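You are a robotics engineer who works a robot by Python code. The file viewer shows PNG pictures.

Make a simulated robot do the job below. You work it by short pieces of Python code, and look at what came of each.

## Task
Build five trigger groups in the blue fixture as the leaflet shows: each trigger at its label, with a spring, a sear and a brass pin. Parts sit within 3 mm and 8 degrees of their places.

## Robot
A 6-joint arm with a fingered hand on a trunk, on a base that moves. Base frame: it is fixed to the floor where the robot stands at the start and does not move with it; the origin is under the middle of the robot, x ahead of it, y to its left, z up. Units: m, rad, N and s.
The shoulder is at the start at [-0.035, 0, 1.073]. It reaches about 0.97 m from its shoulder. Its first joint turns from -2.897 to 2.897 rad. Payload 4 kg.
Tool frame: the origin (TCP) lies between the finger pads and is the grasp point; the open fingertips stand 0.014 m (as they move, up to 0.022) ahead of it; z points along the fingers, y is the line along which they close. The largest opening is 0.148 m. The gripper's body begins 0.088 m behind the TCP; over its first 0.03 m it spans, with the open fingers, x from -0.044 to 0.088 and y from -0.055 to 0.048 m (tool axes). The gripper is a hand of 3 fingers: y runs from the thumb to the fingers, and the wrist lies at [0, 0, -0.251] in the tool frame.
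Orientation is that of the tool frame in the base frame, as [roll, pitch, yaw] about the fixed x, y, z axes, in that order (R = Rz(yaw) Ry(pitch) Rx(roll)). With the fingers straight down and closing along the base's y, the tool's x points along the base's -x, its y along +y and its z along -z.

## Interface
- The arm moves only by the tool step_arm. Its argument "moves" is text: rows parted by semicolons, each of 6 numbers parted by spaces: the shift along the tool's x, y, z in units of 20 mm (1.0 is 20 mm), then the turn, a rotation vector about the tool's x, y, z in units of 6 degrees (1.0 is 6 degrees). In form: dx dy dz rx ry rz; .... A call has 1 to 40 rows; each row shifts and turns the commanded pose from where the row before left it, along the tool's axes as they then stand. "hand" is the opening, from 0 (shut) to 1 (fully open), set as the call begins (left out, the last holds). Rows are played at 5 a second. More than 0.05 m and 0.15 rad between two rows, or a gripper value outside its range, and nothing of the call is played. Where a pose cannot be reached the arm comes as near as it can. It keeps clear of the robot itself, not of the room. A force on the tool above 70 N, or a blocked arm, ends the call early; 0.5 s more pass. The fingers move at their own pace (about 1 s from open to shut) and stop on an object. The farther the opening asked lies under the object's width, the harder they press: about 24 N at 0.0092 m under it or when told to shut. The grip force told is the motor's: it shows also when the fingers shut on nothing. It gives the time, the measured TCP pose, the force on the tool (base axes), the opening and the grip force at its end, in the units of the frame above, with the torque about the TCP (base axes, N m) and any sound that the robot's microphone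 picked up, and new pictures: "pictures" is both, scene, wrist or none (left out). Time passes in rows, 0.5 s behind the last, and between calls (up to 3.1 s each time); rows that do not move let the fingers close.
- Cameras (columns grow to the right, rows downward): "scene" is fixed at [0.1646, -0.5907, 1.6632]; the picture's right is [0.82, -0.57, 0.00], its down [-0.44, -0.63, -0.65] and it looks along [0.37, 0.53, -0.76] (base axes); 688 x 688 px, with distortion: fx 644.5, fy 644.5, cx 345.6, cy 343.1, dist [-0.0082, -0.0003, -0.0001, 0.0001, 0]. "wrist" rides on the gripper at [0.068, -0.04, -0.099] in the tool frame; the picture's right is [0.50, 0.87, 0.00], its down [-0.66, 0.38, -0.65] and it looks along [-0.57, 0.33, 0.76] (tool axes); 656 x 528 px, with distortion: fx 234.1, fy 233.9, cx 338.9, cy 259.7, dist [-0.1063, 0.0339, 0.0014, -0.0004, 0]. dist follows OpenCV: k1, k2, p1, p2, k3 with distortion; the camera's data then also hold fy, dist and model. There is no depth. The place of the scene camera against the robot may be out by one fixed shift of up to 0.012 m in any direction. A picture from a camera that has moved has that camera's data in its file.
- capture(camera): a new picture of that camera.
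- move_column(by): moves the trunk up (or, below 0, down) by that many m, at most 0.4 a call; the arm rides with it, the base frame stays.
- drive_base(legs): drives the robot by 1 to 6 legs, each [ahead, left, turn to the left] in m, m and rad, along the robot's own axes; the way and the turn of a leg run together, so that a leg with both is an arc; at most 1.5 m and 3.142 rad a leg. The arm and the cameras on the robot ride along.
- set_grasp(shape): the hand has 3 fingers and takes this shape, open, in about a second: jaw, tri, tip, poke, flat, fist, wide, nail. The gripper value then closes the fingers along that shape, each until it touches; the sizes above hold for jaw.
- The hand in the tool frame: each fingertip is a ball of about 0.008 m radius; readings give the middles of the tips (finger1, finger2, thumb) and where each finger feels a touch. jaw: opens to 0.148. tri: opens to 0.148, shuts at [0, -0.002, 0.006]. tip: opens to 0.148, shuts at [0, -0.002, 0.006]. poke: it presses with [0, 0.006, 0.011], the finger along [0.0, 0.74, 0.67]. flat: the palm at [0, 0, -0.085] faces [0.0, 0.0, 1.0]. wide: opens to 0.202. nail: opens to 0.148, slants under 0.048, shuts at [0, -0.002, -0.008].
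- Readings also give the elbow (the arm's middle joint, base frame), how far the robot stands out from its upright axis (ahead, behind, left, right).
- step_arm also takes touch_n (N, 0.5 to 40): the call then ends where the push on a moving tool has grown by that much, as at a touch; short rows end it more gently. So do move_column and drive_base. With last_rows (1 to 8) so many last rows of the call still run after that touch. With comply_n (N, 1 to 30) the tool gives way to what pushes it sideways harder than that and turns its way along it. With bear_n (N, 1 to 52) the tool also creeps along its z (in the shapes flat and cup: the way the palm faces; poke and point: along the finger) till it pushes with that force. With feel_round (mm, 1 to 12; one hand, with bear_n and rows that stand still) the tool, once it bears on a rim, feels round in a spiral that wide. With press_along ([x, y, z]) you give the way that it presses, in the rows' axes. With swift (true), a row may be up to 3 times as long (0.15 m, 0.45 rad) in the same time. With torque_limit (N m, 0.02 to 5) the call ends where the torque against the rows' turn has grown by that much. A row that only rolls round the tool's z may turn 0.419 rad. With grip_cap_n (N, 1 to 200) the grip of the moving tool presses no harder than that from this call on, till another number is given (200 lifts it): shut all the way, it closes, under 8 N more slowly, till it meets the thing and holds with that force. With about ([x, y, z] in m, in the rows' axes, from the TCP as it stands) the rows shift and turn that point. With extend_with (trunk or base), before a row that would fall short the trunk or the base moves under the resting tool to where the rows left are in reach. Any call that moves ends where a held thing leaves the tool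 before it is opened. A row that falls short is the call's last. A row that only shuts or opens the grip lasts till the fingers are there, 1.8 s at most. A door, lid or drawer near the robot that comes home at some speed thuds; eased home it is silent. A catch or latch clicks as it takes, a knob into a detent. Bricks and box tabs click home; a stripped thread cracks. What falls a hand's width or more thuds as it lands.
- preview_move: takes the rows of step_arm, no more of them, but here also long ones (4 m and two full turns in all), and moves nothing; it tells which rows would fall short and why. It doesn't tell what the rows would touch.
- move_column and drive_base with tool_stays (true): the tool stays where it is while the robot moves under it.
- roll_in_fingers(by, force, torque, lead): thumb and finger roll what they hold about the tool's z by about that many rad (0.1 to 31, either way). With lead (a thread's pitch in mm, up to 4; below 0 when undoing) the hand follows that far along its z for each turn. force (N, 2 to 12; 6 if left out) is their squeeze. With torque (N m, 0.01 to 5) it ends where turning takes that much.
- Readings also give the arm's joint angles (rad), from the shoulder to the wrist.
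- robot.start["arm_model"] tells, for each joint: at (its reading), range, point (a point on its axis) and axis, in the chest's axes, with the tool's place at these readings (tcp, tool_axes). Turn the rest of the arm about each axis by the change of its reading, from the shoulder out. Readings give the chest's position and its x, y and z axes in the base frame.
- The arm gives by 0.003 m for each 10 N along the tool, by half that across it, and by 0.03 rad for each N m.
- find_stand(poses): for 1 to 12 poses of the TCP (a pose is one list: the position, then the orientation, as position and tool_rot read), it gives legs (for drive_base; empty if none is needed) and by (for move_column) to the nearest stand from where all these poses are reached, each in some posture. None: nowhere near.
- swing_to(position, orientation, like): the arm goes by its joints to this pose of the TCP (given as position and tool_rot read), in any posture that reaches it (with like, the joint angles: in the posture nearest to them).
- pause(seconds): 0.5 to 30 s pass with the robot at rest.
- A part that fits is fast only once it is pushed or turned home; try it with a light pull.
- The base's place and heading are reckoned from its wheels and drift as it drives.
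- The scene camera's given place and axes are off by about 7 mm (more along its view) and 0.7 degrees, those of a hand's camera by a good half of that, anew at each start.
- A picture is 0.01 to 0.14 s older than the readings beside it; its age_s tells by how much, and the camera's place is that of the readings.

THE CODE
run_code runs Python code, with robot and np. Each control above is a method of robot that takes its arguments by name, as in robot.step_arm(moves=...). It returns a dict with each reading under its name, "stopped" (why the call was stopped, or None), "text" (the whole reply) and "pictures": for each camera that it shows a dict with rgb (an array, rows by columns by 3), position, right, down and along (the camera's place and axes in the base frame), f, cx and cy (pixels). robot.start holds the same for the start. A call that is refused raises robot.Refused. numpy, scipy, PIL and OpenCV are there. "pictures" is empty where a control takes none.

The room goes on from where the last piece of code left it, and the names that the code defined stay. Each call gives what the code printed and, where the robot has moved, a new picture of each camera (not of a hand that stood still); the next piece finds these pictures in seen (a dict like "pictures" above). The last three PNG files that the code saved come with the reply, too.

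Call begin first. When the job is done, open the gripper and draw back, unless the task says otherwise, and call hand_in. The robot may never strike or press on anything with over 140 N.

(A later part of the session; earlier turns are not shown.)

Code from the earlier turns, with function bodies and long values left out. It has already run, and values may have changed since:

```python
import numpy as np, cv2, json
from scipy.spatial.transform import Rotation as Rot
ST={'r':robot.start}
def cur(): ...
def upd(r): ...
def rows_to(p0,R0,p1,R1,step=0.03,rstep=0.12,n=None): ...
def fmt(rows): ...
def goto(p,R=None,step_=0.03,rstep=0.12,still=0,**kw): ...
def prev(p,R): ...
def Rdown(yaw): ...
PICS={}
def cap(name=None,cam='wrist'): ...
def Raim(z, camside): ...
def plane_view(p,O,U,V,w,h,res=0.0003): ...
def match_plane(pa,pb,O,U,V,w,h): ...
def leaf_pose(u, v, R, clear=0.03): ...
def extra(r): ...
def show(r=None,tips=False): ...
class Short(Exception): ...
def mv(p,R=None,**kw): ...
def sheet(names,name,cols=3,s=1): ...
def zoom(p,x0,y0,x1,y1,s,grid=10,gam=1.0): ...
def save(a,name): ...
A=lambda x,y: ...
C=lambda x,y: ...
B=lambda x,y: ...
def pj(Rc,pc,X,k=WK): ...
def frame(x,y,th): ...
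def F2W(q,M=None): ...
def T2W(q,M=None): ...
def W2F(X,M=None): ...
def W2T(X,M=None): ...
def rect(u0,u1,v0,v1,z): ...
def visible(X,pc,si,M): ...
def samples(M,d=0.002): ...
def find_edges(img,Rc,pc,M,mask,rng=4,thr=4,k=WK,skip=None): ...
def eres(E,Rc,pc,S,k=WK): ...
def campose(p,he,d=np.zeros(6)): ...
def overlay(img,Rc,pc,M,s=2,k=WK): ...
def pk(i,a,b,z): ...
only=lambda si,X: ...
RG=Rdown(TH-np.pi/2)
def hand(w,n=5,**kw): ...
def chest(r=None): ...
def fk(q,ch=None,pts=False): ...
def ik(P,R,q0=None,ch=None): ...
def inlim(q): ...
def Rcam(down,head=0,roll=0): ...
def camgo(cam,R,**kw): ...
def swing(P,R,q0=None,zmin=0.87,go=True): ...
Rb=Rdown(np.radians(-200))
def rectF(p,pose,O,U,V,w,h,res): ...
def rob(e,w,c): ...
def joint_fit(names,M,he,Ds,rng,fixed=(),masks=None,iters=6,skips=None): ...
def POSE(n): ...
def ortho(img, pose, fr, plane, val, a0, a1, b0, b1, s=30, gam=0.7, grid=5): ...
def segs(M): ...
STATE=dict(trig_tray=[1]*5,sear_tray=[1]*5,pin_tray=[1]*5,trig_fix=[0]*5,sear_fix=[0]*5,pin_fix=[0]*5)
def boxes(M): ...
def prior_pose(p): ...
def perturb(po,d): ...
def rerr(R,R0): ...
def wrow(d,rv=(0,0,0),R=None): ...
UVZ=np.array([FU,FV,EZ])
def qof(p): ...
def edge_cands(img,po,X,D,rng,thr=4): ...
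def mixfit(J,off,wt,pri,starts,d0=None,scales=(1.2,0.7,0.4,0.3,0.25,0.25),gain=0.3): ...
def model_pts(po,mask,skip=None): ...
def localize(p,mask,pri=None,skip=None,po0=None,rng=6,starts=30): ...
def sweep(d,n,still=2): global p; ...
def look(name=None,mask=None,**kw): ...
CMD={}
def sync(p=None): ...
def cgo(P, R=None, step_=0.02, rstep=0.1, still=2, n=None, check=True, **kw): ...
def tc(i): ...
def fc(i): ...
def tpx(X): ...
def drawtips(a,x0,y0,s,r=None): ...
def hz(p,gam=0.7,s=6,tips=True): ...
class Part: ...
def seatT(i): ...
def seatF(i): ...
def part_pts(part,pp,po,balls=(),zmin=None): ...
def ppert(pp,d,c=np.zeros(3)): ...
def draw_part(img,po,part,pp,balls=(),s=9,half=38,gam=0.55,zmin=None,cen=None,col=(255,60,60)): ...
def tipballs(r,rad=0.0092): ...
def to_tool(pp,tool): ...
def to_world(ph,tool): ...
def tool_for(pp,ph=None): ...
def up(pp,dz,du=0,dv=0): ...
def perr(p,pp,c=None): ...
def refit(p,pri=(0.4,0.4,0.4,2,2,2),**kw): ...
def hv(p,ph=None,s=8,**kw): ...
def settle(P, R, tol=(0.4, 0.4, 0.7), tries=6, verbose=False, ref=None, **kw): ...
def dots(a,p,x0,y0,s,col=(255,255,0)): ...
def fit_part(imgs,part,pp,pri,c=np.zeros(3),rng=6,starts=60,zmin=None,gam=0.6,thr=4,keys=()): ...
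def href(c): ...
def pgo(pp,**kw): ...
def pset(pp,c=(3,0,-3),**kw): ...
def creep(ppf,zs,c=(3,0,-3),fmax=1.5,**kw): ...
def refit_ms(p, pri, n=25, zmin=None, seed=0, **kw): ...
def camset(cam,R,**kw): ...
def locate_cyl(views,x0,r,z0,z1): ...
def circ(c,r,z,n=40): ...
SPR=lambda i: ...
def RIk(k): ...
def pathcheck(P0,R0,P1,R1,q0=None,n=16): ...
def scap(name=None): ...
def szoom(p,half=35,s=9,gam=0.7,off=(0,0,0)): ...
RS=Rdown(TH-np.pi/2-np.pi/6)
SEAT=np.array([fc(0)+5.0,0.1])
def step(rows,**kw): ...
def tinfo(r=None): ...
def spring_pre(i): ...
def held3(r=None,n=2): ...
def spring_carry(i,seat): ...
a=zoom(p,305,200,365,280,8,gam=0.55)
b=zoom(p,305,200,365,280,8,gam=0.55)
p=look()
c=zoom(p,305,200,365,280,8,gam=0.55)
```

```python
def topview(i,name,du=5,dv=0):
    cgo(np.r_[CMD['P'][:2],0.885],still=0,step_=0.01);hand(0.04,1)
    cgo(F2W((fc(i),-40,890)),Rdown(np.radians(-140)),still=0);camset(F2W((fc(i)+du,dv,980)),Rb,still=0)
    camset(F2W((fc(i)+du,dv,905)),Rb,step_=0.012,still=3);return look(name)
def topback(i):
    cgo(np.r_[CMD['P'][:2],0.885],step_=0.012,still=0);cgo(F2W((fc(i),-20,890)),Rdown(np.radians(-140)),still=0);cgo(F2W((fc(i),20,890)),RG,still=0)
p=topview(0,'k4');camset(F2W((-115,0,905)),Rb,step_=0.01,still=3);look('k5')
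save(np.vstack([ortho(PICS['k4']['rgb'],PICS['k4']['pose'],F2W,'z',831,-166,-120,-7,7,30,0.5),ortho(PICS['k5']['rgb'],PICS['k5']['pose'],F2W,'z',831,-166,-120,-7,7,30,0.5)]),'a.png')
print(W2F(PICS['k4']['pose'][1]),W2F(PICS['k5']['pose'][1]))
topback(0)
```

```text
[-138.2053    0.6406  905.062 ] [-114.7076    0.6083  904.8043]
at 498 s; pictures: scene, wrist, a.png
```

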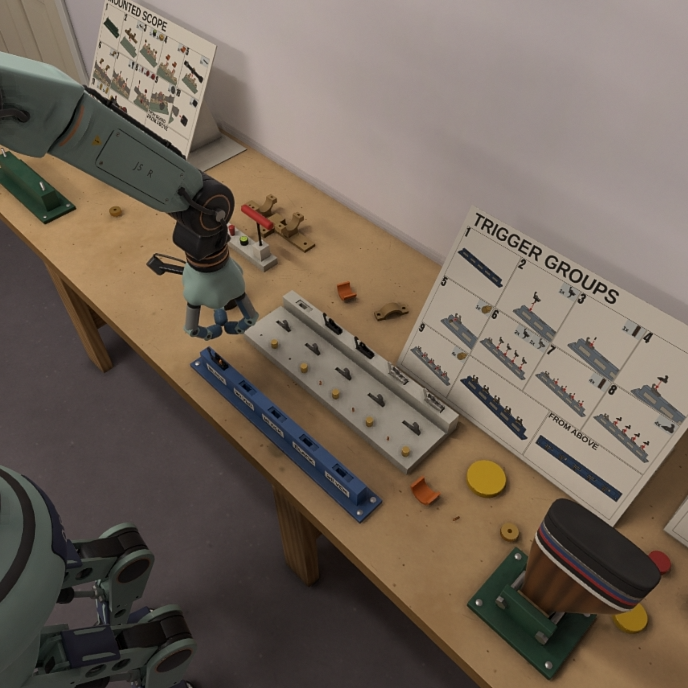

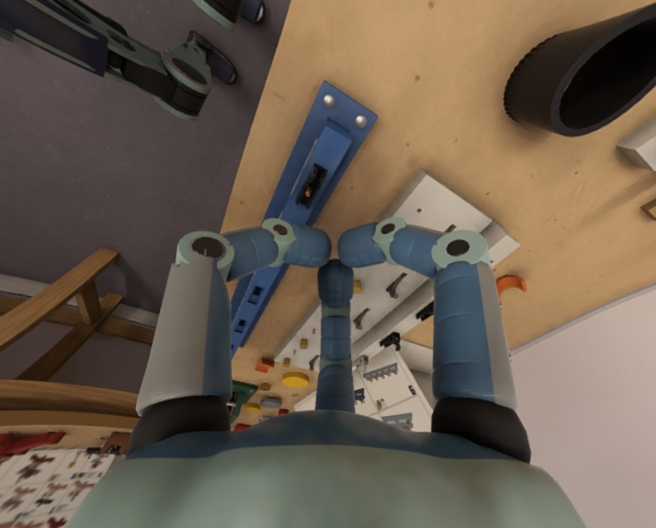

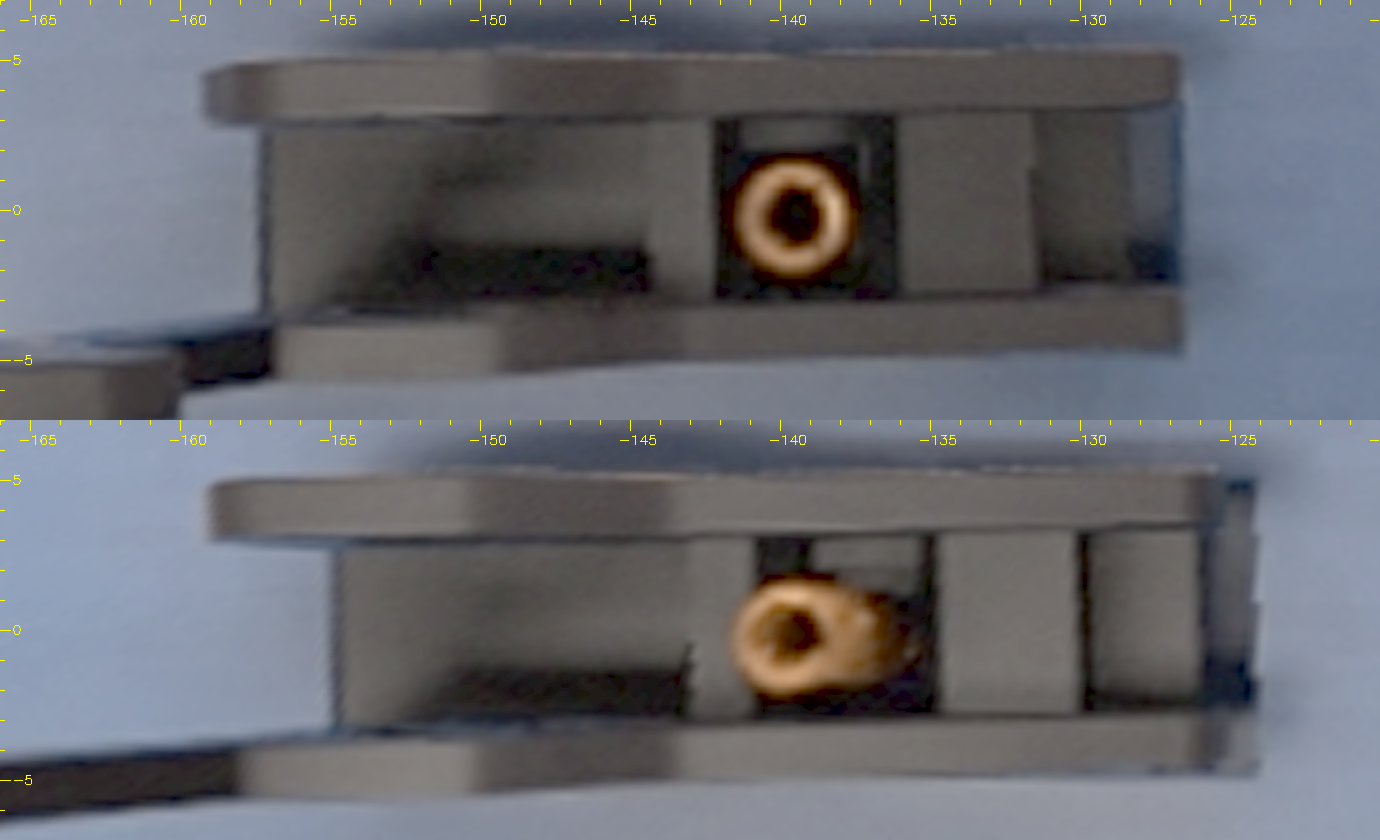

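```python
so=[(-170,791),(-160.9,796.3),(-158.4,797.7),(-152.8,798.7),(-149.8,800.0),(-147.8,801.7),(-146.7,804.2),(-146.4,810.0),(-147.3,811.2),(-150.8,813.0),(-146.7,815.4),(-141.9,812.6),(-141.4,811.2),(-141.0,803.9),(-140.1,802.1),(-136.7,798.9),(-136.7,792),(-138,790.5),(-168,790)]
SO=[(u+154.9,z-794.4) for u,z in so]
SEAR=Part([(SO,-2.7,2.7,1)])
def searT(i): return UVZ.T,T2W((tc(i)-2.8,60.0,794.4))
CS=np.array([8.7,0,18.4])
def old(n): return (PICS[n]['rgb'],POSE(n),())
q_,inf=fit_part([old('s2'),old('s3'),old('t1'),(PICS['pv1']['rgb'],PICS['pv1']['pose'],())][:3],SEAR,searT(0),[0.5,0.4,0.5,2,1,1],CS,zmin=2.6,gam=0.8);print(inf)
GS=lambda i:np.array([tc(i)+5.9,61.0,805.3])
cgo(T2W(GS(0)+[0,0,50]),RG);hand(0.15,3);sync()
p,e=settle(T2W(GS(0)+[0,0,20]),RG,tol=(0.8,0.8,1.5),step_=0.008);PICS['e0']=p
q1,inf=fit_part([(p['rgb'],p['pose'],())],SEAR,searT(0),[0.5,0.4,0.2,2,1,1],CS,zmin=2.6,gam=0.8);print(inf)
save(np.hstack([draw_part(PICS['s2']['rgb'],POSE('s2'),SEAR,q_,zmin=2,s=5,half=60,gam=0.8),draw_part(PICS['t1']['rgb'],POSE('t1'),SEAR,q_,zmin=2,s=12,half=25,gam=0.8),draw_part(p['rgb'],p['pose'],SEAR,q1,zmin=-3,s=8,half=37.5,gam=0.8)]),'a.png')
```

```text
{'d': array([-0.17,  0.  ,  0.45,  0.27, -0.19,  0.13]), 'sd': array([0.08, 0.13, 0.08, 0.66, 0.45, 0.66]), 'sc': 263.7, 'n': 529, 'inl': 0.66}
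{'d': array([-0.27,  0.1 , -0.02,  0.33,  0.2 , -0.05]), 'sd': array([0.37, 0.22, 0.19, 1.08, 0.92, 0.92]), 'sc': 53.3, 'n': 161, 'inl': 0.52}
at 502 s; pictures: scene, wrist, a.png
```

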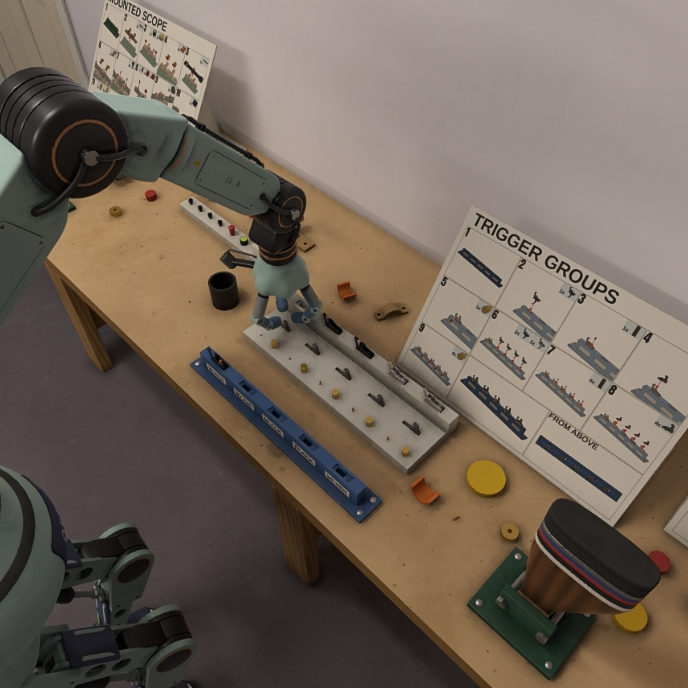

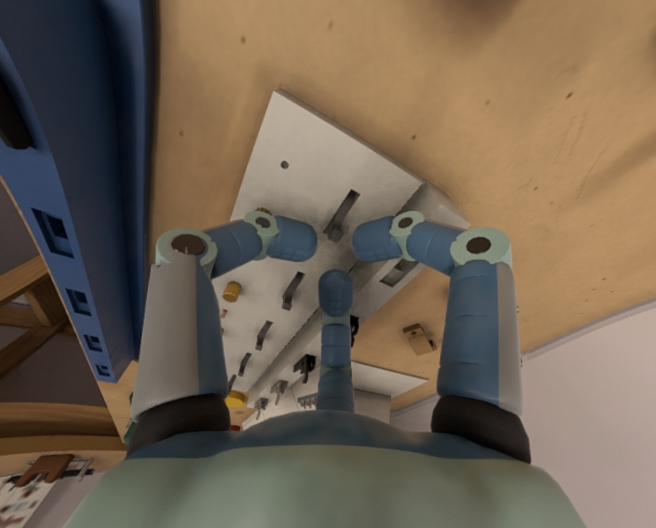

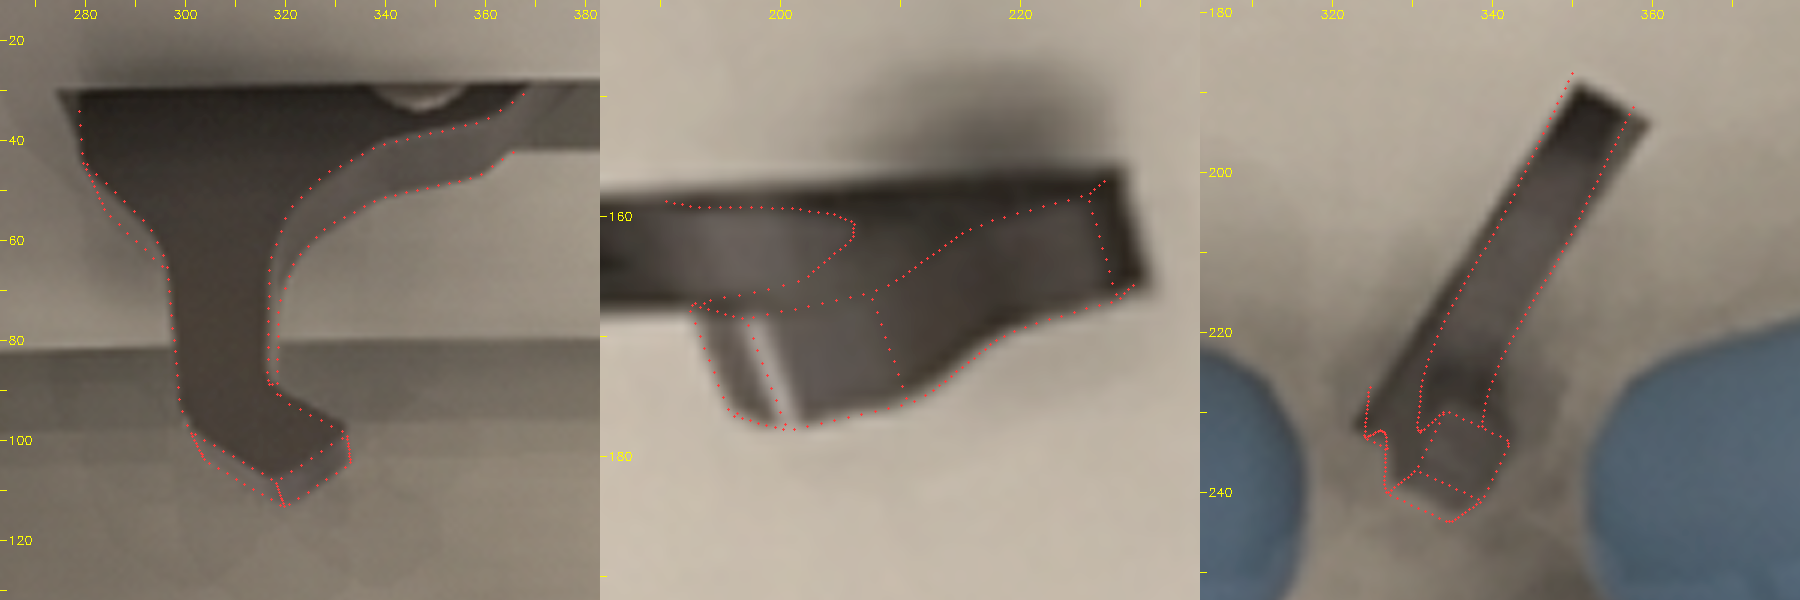

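```python
SEAR=Part([(SO,-2.62,2.62,1)])
def searT(i): return UVZ.T,T2W((tc(i)-2.97,60.0,794.85))
GS=lambda i:np.array([tc(i)+5.7,61.0,805.7])
p,e=settle(T2W(GS(0)),RG,tol=(0.5,0.5,0.6),step_=0.003,touch_n=2.5,verbose=True);PICS['e1']=p
hand(0.0,2,grip_cap_n=4);step([[0]*6]*4);p=look('e2');print(tinfo(),W2T(p['tool'][0]),UVZ@ST['r']['mean force'])
save(np.hstack([zoom(PICS[n],305,195,375,285,9,gam=0.7) for n in ('e1','e2')]),'a.png')
```

```text
e [0.49 0.06 0.17] [ 1.4 -1.9  4.4] 0.86 [-0.01, -0.07, -0.82]
t 506.8 r [11.8 11.4  9.9] w 5.6 gf 2.9 touch [[4.9, 0.9, -9.2], [-5.8, 1.8, -7.5], [0.2, -3.8, -8.4]] [-145.8438   61.058   805.8863] [0.2512 0.097  0.17  ]
at 507 s; pictures: scene, wrist, a.png
```

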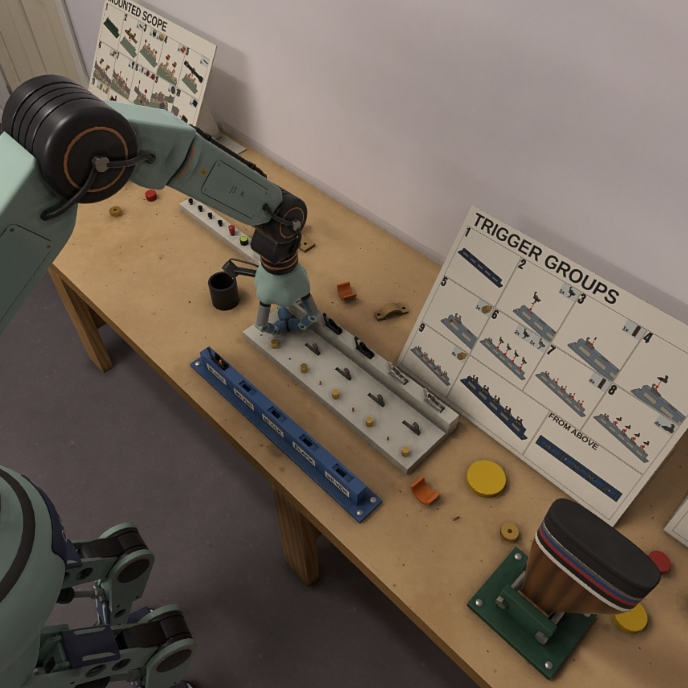

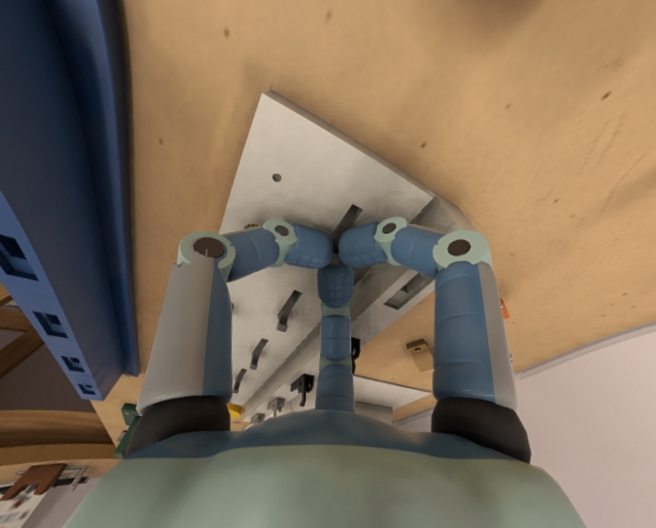

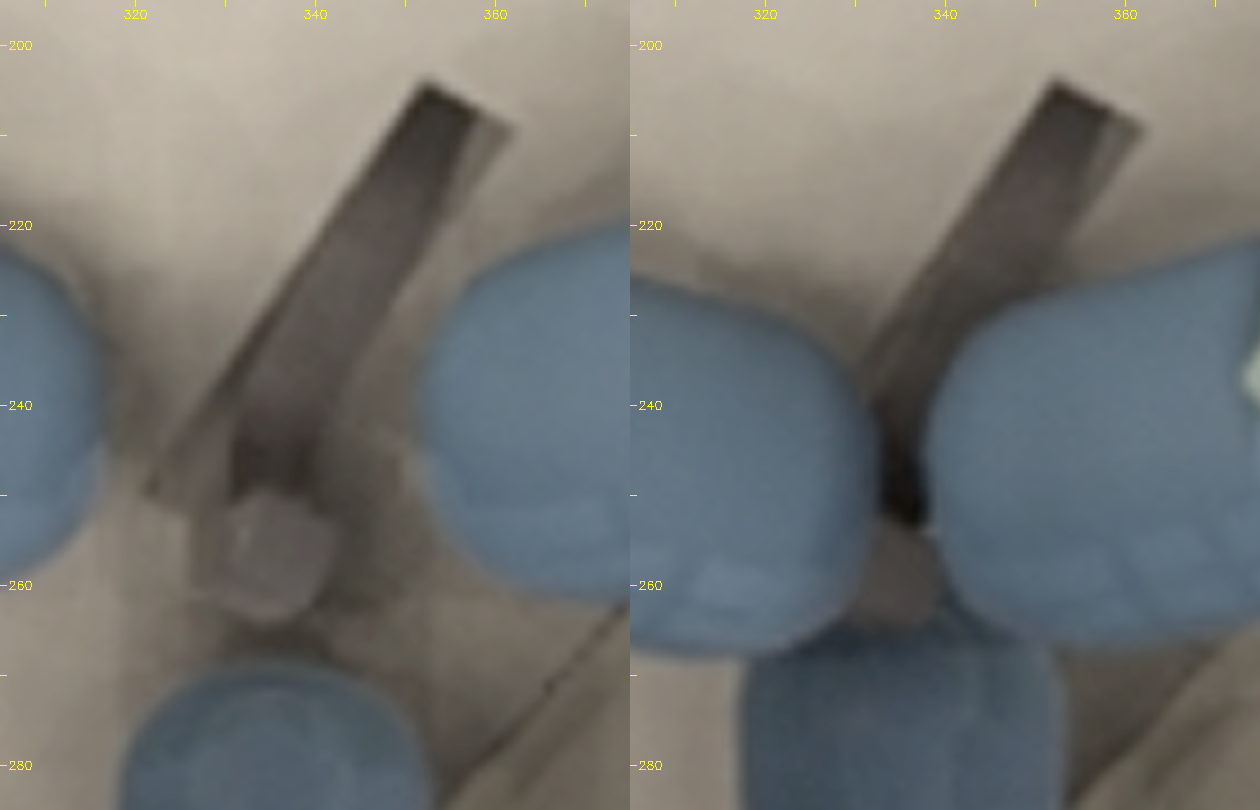

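```python
cgo(CMD['P']+[0,0,0.003],step_=0.001,still=5);p=look('e3');print(tinfo(),W2T(p['tool'][0]),UVZ@ST['r']['mean force'])
step([[0]*6]*10);p=look('e4');print(tinfo())
cgo(CMD['P']+[0,0,0.011],step_=0.002,still=3);p=look('e5');print(tinfo(),W2T(p['tool'][0]),UVZ@ST['r']['mean force'])
save(np.hstack([zoom(PICS[n],310,190,375,280,9,gam=0.7) for n in ('e3','e4','e5')]),'a.png')
```

```text
t 508.7 r [11.8 11.4  9.9] w 5.7 gf 3.0 touch [[5.2, 1.2, -9.2], [-5.0, 1.9, -6.8], [-0.5, -4.6, -8.6]] [-146.3856   60.4402  808.9573] [ 0.1959  0.0155 -0.3   ]
t 510.8 r [11.8 11.4  9.9] w 5.7 gf 3.2 touch [[5.0, 0.8, -9.1], [-5.0, 1.7, -7.7], [0.1, -4.2, -7.6]]
t 512.7 r [10.8  9.8  9.9] w 5.7 gf 2.8 touch [[4.8, 1.7, -8.4], [-1.7, 2.9, -5.8], [1.9, -4.0, -9.1]] [-145.9976   60.6053  820.0444] [0.0526 0.1226 0.14  ]
at 513 s; pictures: scene, wrist, a.png
```

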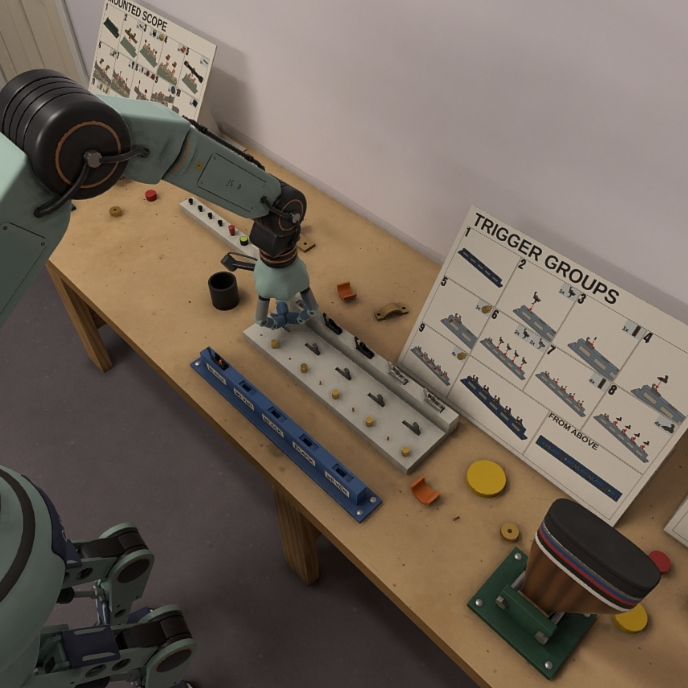

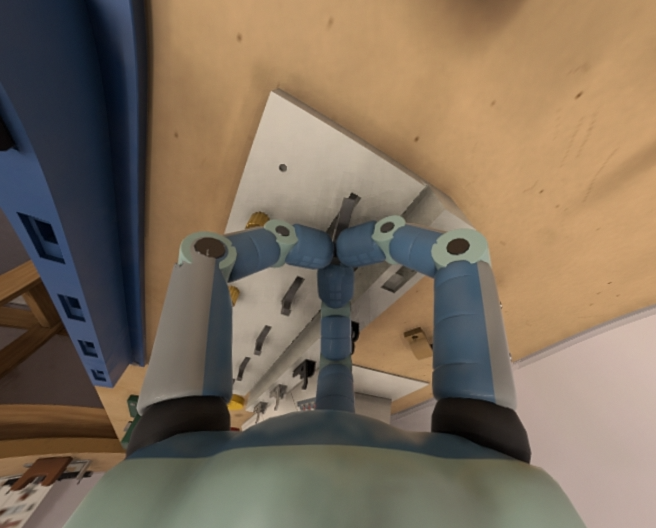

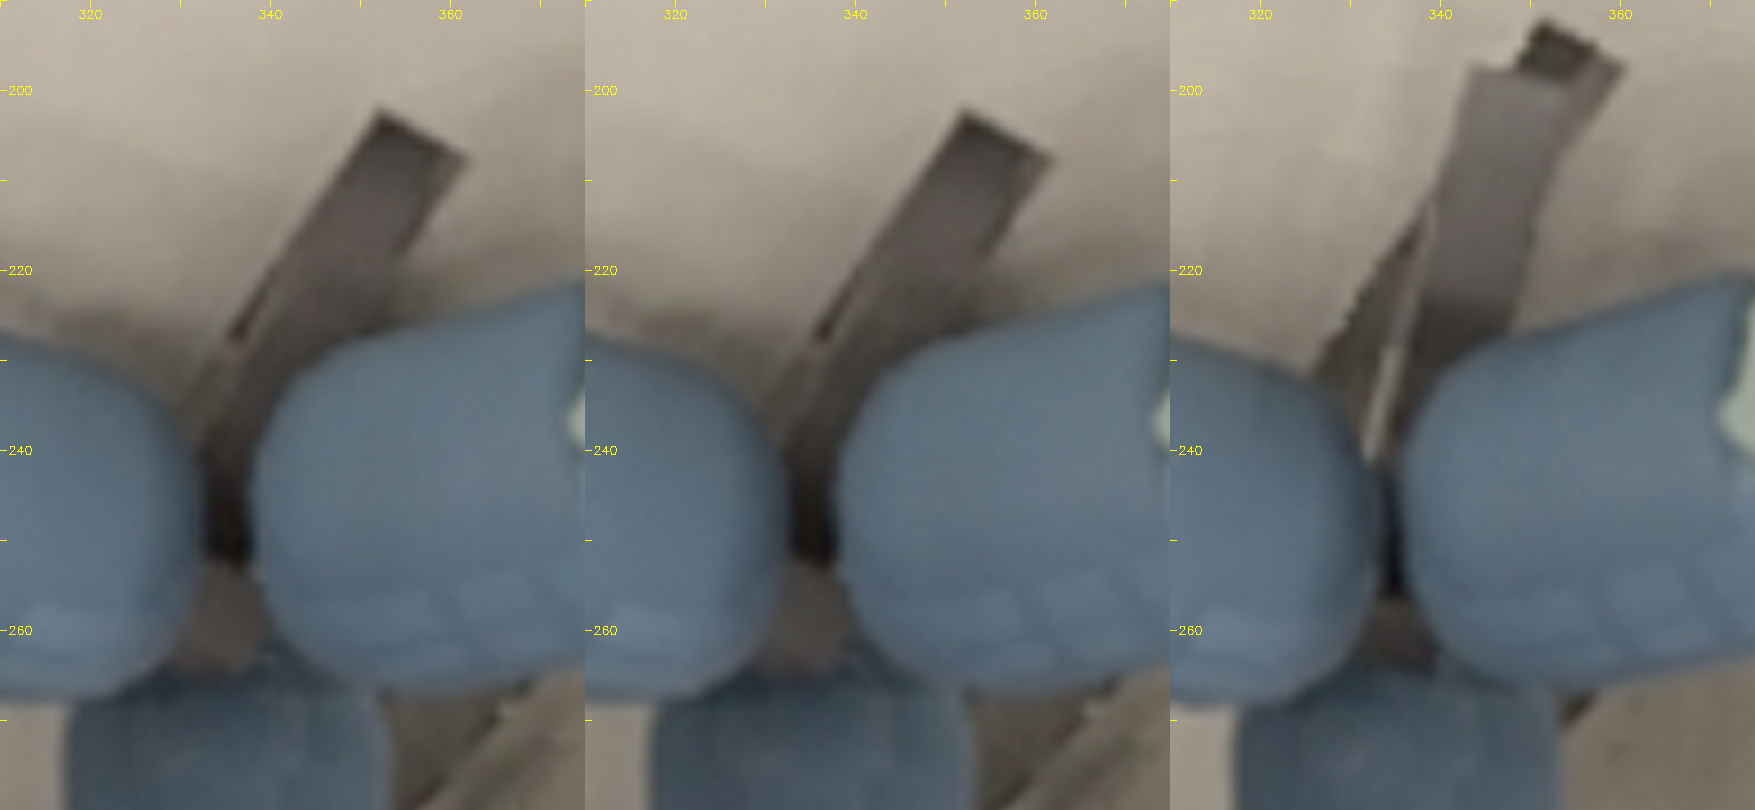

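```python
p=look('e6');a=zoom(PICS['e5'],310,185,375,280,9,gam=0.7);b=zoom(p,310,185,375,280,9,gam=0.7)
sc=scap();c=zoom(sc,262,300,310,340,18,gam=0.6)
save(np.hstack([a,b]),'a.png');save(c,'b.png');print(tinfo())
```

```text
t 512.7 r [10.8  9.8  9.9] w 5.7 gf 2.8 touch [[4.8, 1.7, -8.4], [-1.7, 2.9, -5.8], [1.9, -4.0, -9.1]]
at 513 s; pictures: a.png, b.png
```

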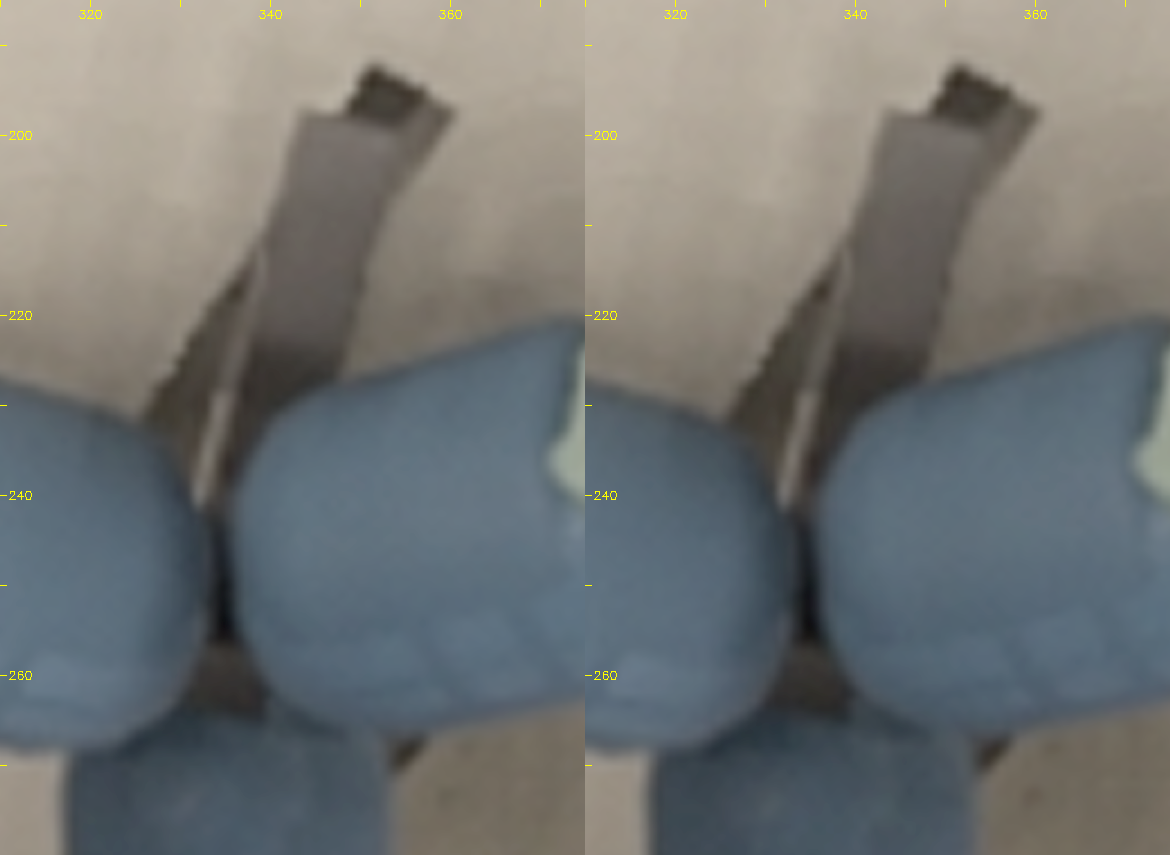

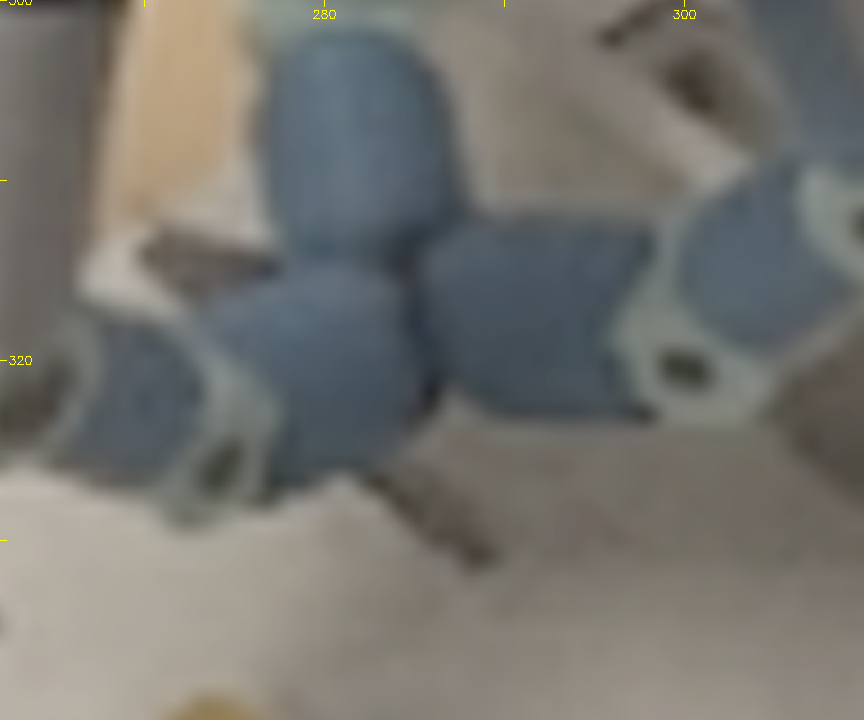

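```python
step([[0]*6]*10);p=look('e7');print(tinfo())
STATE['sear_tray'][0]=0
H=dict(part=SEAR,c=CS);ph0=to_tool(searT(0),PICS['e2']['tool']);H['ph']=ppert(ph0,np.array([0,0,0,0,18,20.]),CS)
ph2,inf=refit_ms(p,(0.8,0.8,0.8,5,8,6),40,gam=0.8);print(inf)
print(np.degrees(Rot.from_matrix(ph0[0].T@ph2[0]).as_euler('xyz')))
save(np.hstack([zoom(PICS['e6'],305,185,381,275,8,gam=0.7),zoom(p,305,185,381,275,8,gam=0.7),hv(p,ph2,cen=(343,230),half=45,gam=0.7)]),'a.png')
```

```text
t 514.8 r [10.1  9.2  9.9] w 4.5 gf 4.2 touch [[4.1, 2.3, -6.3], [-2.1, 2.4, -3.8], [0.1, -3.0, -7.4]]
{'d': array([-0.04,  1.27,  0.2 , -1.42, 15.09, -7.23]), 'sd': array([0.69, 0.41, 0.52, 1.4 , 2.8 , 0.68]), 'sc': np.float64(85.1403008722046), 'n': 163, 'inl': 0.66}
[-1.5129 32.8439 12.9537]
at 515 s; pictures: scene, wrist, a.png
```

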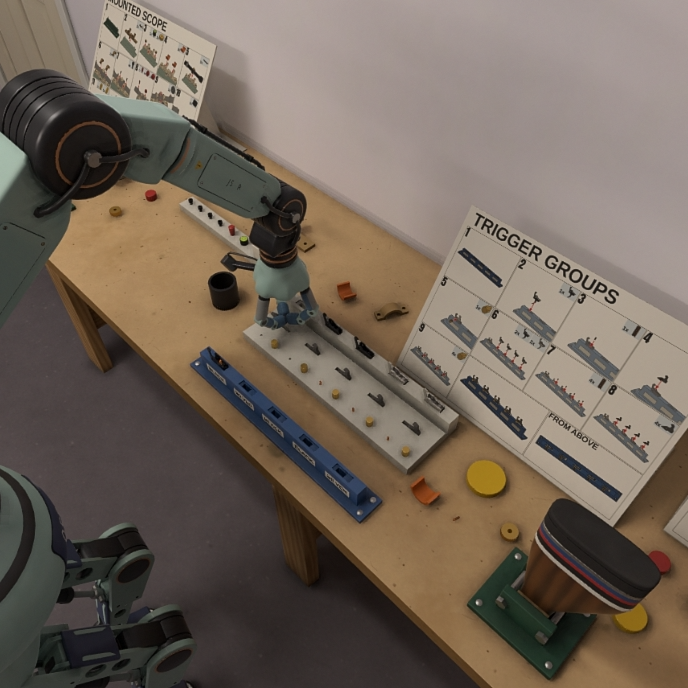

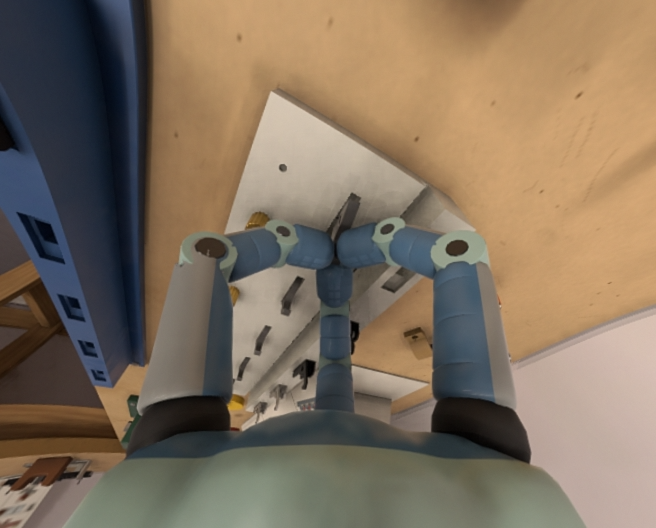

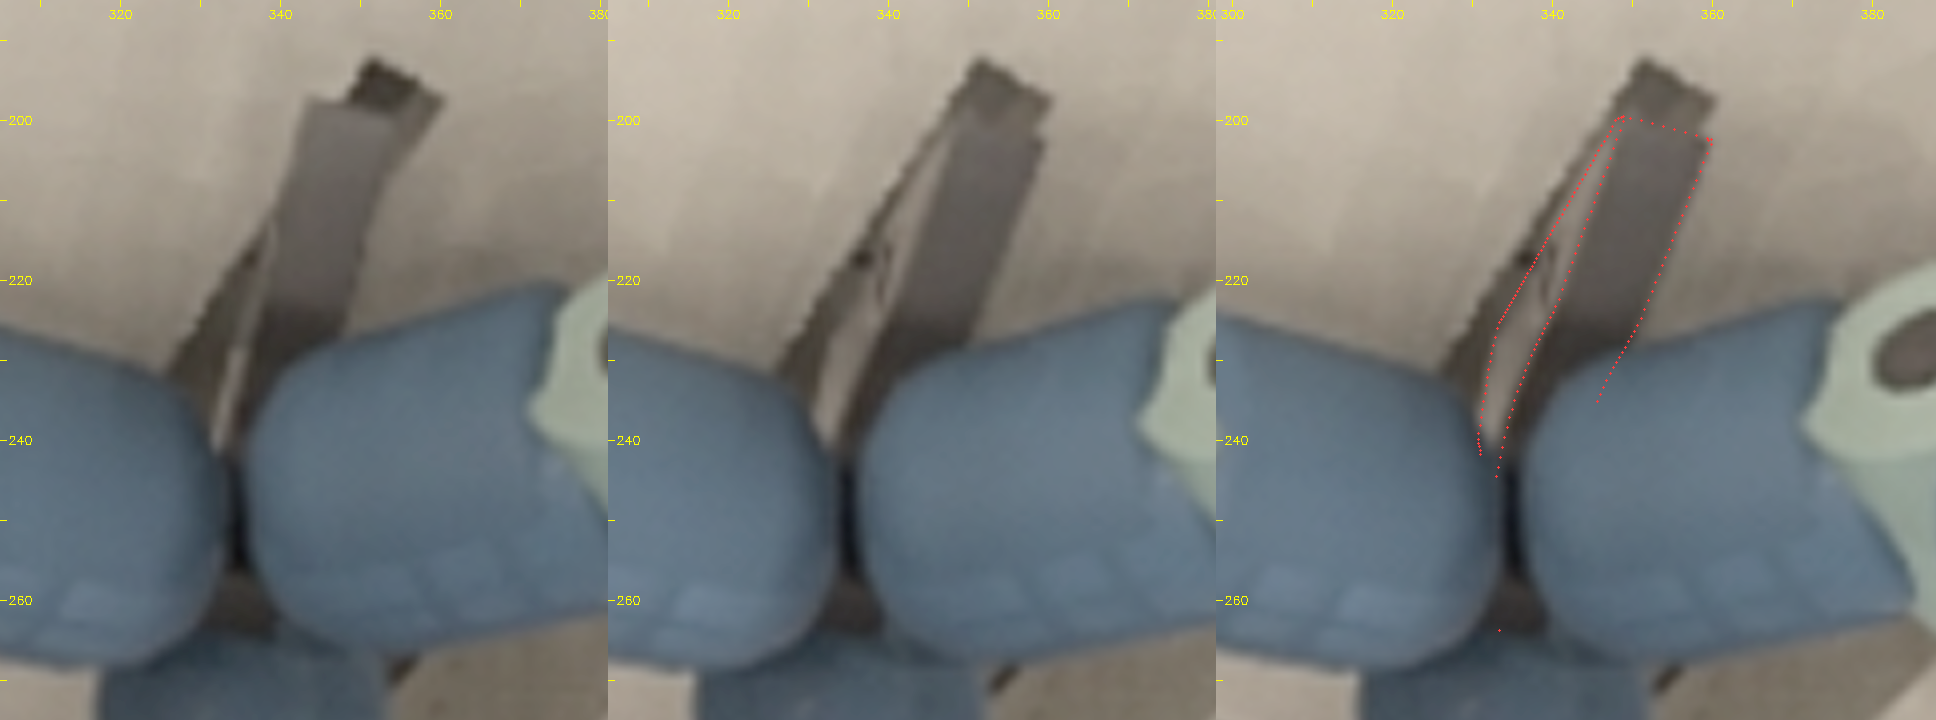

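```python
import inspect
print(ph2)
print(H.keys(), H['ph'])
print(CMD)
r=ST['r']; print(r['text'])
print(list(PICS.keys())[-8:])
print(searT(0))
```

```text
(array([[-0.8185,  0.2338, -0.5248],
       [ 0.1838,  0.972 ,  0.1463],
       [ 0.5443,  0.0233, -0.8386]]), array([ 0.0177, -0.0041,  0.0031]))
dict_keys(['part', 'c', 'ph']) (array([[-0.8926,  0.3321, -0.3049],
       [ 0.3319,  0.9418,  0.0541],
       [ 0.3051, -0.0529, -0.9509]]), array([ 0.0139, -0.0049,  0.0075]))
{'P': array([0.5149, 0.1014, 0.8197]), 'R': array([[-0.1773,  0.9842,  0.    ],
       [ 0.9842,  0.1773,  0.    ],
       [ 0.    ,  0.    , -1.    ]])}
clock: 514.8
position: [0.5137, 0.1015, 0.8204]
tool_rot: [3.14, 0.002, 1.752]
force: [0.1, -0.4, 1.2]
mean force: [-0.09, -0.06, -0.05]
torque: [0.0, 0.0, 0.01]
width: 0.0045
gripper_force: 4.2
shape: nail
fingertips: [[0.0091, 0.0043, -0.0083], [-0.0081, 0.0043, -0.0094], [-0.0004, -0.0099, -0.0073]]
touch: [[0.0041, 0.0023, -0.0063], [-0.0021, 0.0024, -0.0038], [0.0001, -0.003, -0.0074]]
joint angles: [-0.185, 0.648, 0.0, 1.593, -0.051, 0.733, 0.038]
elbow: [0.2597, 0.0479, 1.3002]
joints allow a turn about the tool's z of: [2.967, -2.967]
trunk travel left (down, up): [-0.225, 0.092]
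robot x, y, heading: [-0.0005, -0.0007, -0.001]
stands out: [0.568, 0.302, 0.354, 0.26]
chest position: [-0.0634, -0.0005, 1.078]
chest axes: [[0.9857, 0.0, -0.1686], [0.0, 1.0, 0.0], [0.1686, 0.0, 0.9857]]
['e0', 'e1', 'e2', 'e3', 'e4', 'e5', 'e6', 'e7']
(array([[ 0.1773,  0.9842,  0.    ],
       [-0.9842,  0.1773,  0.    ],
       [ 0.    ,  0.    ,  1.    ]]), array([0.5124, 0.1098, 0.7949]))
at 515 s; pictures: none, as the robot has not moved
```

```python
p=PICS['e7']
print(p.keys())
H['ph']=ph2
a=hz(p)
save(a,'a.png')
b=hv(p,ph2)
save(b,'b.png')
print(type(a),type(b))
import dis
print(SEAR.__dict__.keys())
for k,v in SEAR.__dict__.items():
    print(k, getattr(v,'shape',None) if hasattr(v,'shape') else (len(v) if hasattr(v,'__len__') else v))
```

```text
dict_keys(['position', 'right', 'down', 'along', 'f', 'cx', 'cy', 'fy', 'dist', 'model', 'age_s', 'rgb', 'tcp', 'pose', 'tool', 'q', 'r'])
<class 'numpy.ndarray'> <class 'numpy.ndarray'>
dict_keys(['ex', 'ras', 'X', 'D'])
ex 1
ras 1
X (398, 3)
D (398, 3)
at 515 s; pictures: a.png, b.png
```

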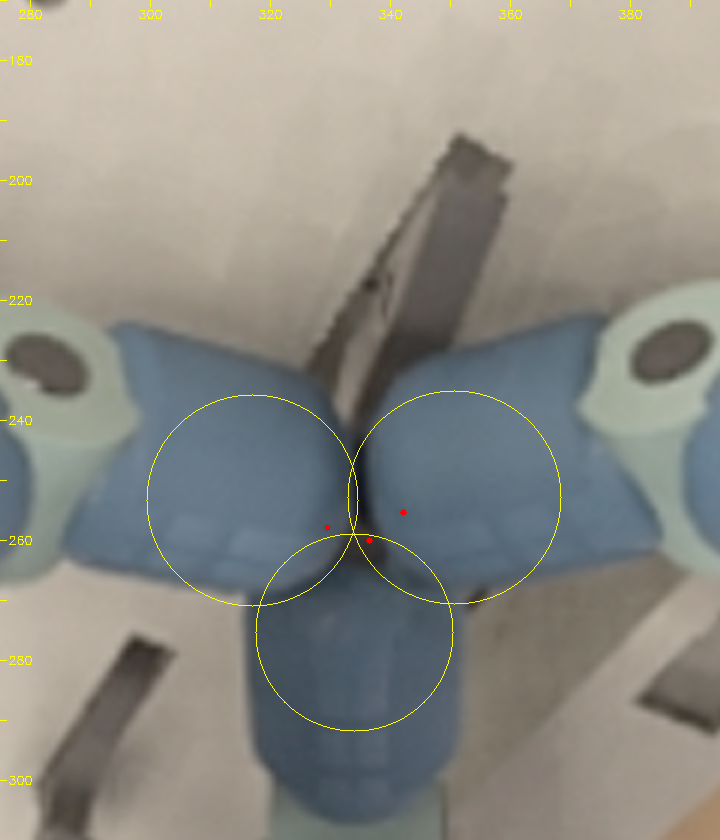

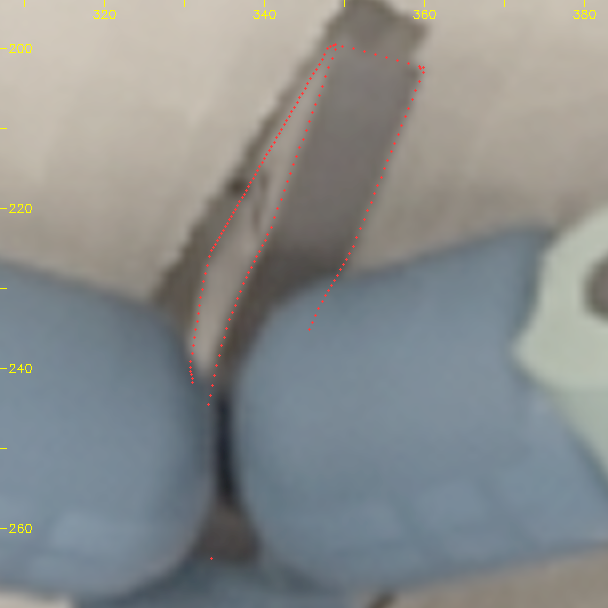

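```python
print(SEAR.ex)
p=PICS['e7']
print(p['tool'])
pw=to_world(ph2,p['tool'])
poly=np.array(SEAR.ex[0][0]) if not isinstance(SEAR.ex[0],dict) else None
print(poly)
for (u,z) in poly:
    out=[]
    for v in (-2.6,2.6):
        X=pw[0]@(np.array([u,v,z])/1000)+pw[1]
        out.append(np.round(W2T(X),1))
    print(u,z,out)
print(tc(0), W2T(p['tool'][1]))
from scipy.spatial.transform import Rotation as Rot
Rrel=searT(0)[0].T@pw[0]
print(Rot.from_matrix(Rrel).as_euler('ZYX',degrees=True))
```

```text
[(array([[-15.1,  -3.4],
       [ -6. ,   1.9],
       [ -3.5,   3.3],
       [  2.1,   4.3],
       [  5.1,   5.6],
       [  7.1,   7.3],
       [  8.2,   9.8],
       [  8.5,  15.6],
       [  7.6,  16.8],
       [  4.1,  18.6],
       [  8.2,  21. ],
       [ 13. ,  18.2],
       [ 13.5,  16.8],
       [ 13.9,   9.5],
       [ 14.8,   7.7],
       [ 18.2,   4.5],
       [ 18.2,  -2.4],
       [ 16.9,  -3.9],
       [-13.1,  -4.4]]), -2.62, 2.62, 1)]
(array([0.5146, 0.101 , 0.82  ]), array([[-0.1819,  0.9833,  0.0029],
       [ 0.9833,  0.1819, -0.0013],
       [-0.0018,  0.0026, -1.    ]]))
[[-15.1  -3.4]
 [ -6.    1.9]
 [ -3.5   3.3]
 [  2.1   4.3]
 [  5.1   5.6]
 [  7.1   7.3]
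 [  8.2   9.8]
 [  8.5  15.6]
 [  7.6  16.8]
 [  4.1  18.6]
 [  8.2  21. ]
 [ 13.   18.2]
 [ 13.5  16.8]
 [ 13.9   9.5]
 [ 14.8   7.7]
 [ 18.2   4.5]
 [ 18.2  -2.4]
 [ 16.9  -3.9]
 [-13.1  -4.4]]
-15.099999999999994 -3.3999999999999773 [array([-177.2,   50.5,  822.3]), array([-178.4,   55.6,  822.2])]
-6.0 1.8999999999999773 [array([-167. ,   53. ,  821.8]), array([-168.2,   58.1,  821.7])]
-3.5 3.300000000000068 [array([-164.2,   53.7,  821.6]), array([-165.4,   58.7,  821.5])]
2.0999999999999943 4.300000000000068 [array([-159.1,   54.9,  819.4]), array([-160.3,   60. ,  819.3])]
5.099999999999994 5.600000000000023 [array([-156. ,   55.7,  818.9]), array([-157.2,   60.7,  818.8])]
7.099999999999994 7.300000000000068 [array([-153.4,   56.3,  819.2]), array([-154.7,   61.3,  819.1])]
8.200000000000017 9.800000000000068 [array([-151.2,   56.9,  820.7]), array([-152.5,   61.9,  820.6])]
8.5 15.600000000000023 [array([-147.9,   57.8,  825.4]), array([-149.2,   62.8,  825.3])]
7.599999999999994 16.800000000000068 [array([-148.1,   57.8,  826.9]), array([-149.3,   62.8,  826.8])]
4.099999999999994 18.600000000000023 [array([-150. ,   57.4,  830.3]), array([-151.2,   62.4,  830.2])]
8.200000000000017 21.0 [array([-145.4,   58.5,  830.1]), array([-146.6,   63.6,  830. ])]
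13.0 18.200000000000045 [array([-142.9,   59. ,  825.2]), array([-144.1,   64.1,  825.1])]
13.5 16.800000000000068 [array([-143.2,   58.9,  823.7]), array([-144.5,   63.9,  823.6])]
13.900000000000006 9.5 [array([-146.7,   57.9,  817.4]), array([-148. ,   63. ,  817.3])]
14.800000000000011 7.7000000000000455 [array([-146.9,   57.8,  815.4]), array([-148.2,   62.9,  815.3])]
18.200000000000017 4.5 [array([-145.8,   58. ,  810.9]), array([-147. ,   63. ,  810.7])]
18.200000000000017 -2.3999999999999773 [array([-149.4,   57. ,  805.1]), array([-150.7,   62. ,  805. ])]
16.900000000000006 -3.8999999999999773 [array([-151.3,   56.5,  804.5]), array([-152.5,   61.6,  804.4])]
-13.099999999999994 -4.399999999999977 [array([-176.1,   50.7,  820.4]), array([-177.3,   55.8,  820.2])]
-152.1028346049169 [[-1137.5954  -468.8171     2.919 ]
 [ -142.7346   536.287     -1.2827]
 [ -140.5251  -464.9967  -999.9949]]
[13.0029 32.8426 -1.4438]
at 515 s; pictures: none, as the robot has not moved
```

```python
def Rz_(d): return Rot.from_euler('z',d,degrees=True).as_matrix()
CORN=np.array([17.5,0,-3.5])
def sear_state(p,ph):
    pw=to_world(ph,p['tool'])
    e=Rot.from_matrix(searT(0)[0].T@pw[0]).as_euler('ZYX',degrees=True)
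    c=W2T(pw[0]@(CORN/1000)+pw[1])
    return pw,e,c
p=PICS['e7']
pw,e,c=sear_state(p,ph2); print(e,c)
Rn=Rz_(-11)@RG
Pl,Rl=p['tool']
ct=ph2[0]@(CORN/1000)+ph2[1]
Pn=T2W((-139.0,60.0,799.0))-Rn@ct
print(W2T(Pn))
cgo(Pn,Rn,still=1,n=3)
show(tips=True)
p=look('f0')
H['ph']=ph2
res=refit_ms(p,(1.0,1.0,1.0,4,6,5),n=25)
print(res if not isinstance(res,tuple) else res)
print(sear_state(p,H['ph'])[1:])
save(hv(p),'b.png'); save(hz(p),'a.png')
```

```text
[13.0029 32.8426 -1.4438] [-151.18     59.2011  804.4641]
[-133.6156   60.4175  814.517 ]
t 515.9 p [0.5156, 0.0876, 0.8145] rot [3.138, 0.003, 1.564] F [-0.1, 0.9, -0.8] T [0.03, 0.04, 0.02] w 0.0045 gf 4.2 stop None {'touch': [[0.0037, 0.0014, -0.0066], [-0.0027, 0.0024, -0.0032], [0.001, -0.0027, -0.0079]]}
   tips [[0.0091, 0.0043, -0.0083], [-0.0081, 0.0043, -0.0094], [-0.0004, -0.0099, -0.0073]] q [-0.161, 0.654, 0.0, 1.595, -0.044, 0.723, 0.199]
((array([[-0.7789,  0.2434, -0.5779],
       [ 0.1679,  0.9689,  0.1818],
       [ 0.6042,  0.0446, -0.7956]]), array([ 0.019 , -0.0049,  0.0018])), {'d': array([-0.58, -0.05, -0.47, -1.33,  4.21, -0.23]), 'sd': array([0.88, 0.44, 0.53, 1.4 , 1.89, 0.64]), 'sc': np.float64(91.66848323991607), 'n': 171, 'inl': 0.8})
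(array([ 2.1274, 32.8947, -1.4923]), array([-137.7292,   59.54  ,  799.4872]))
at 516 s; pictures: scene, wrist, b.png, a.png
```

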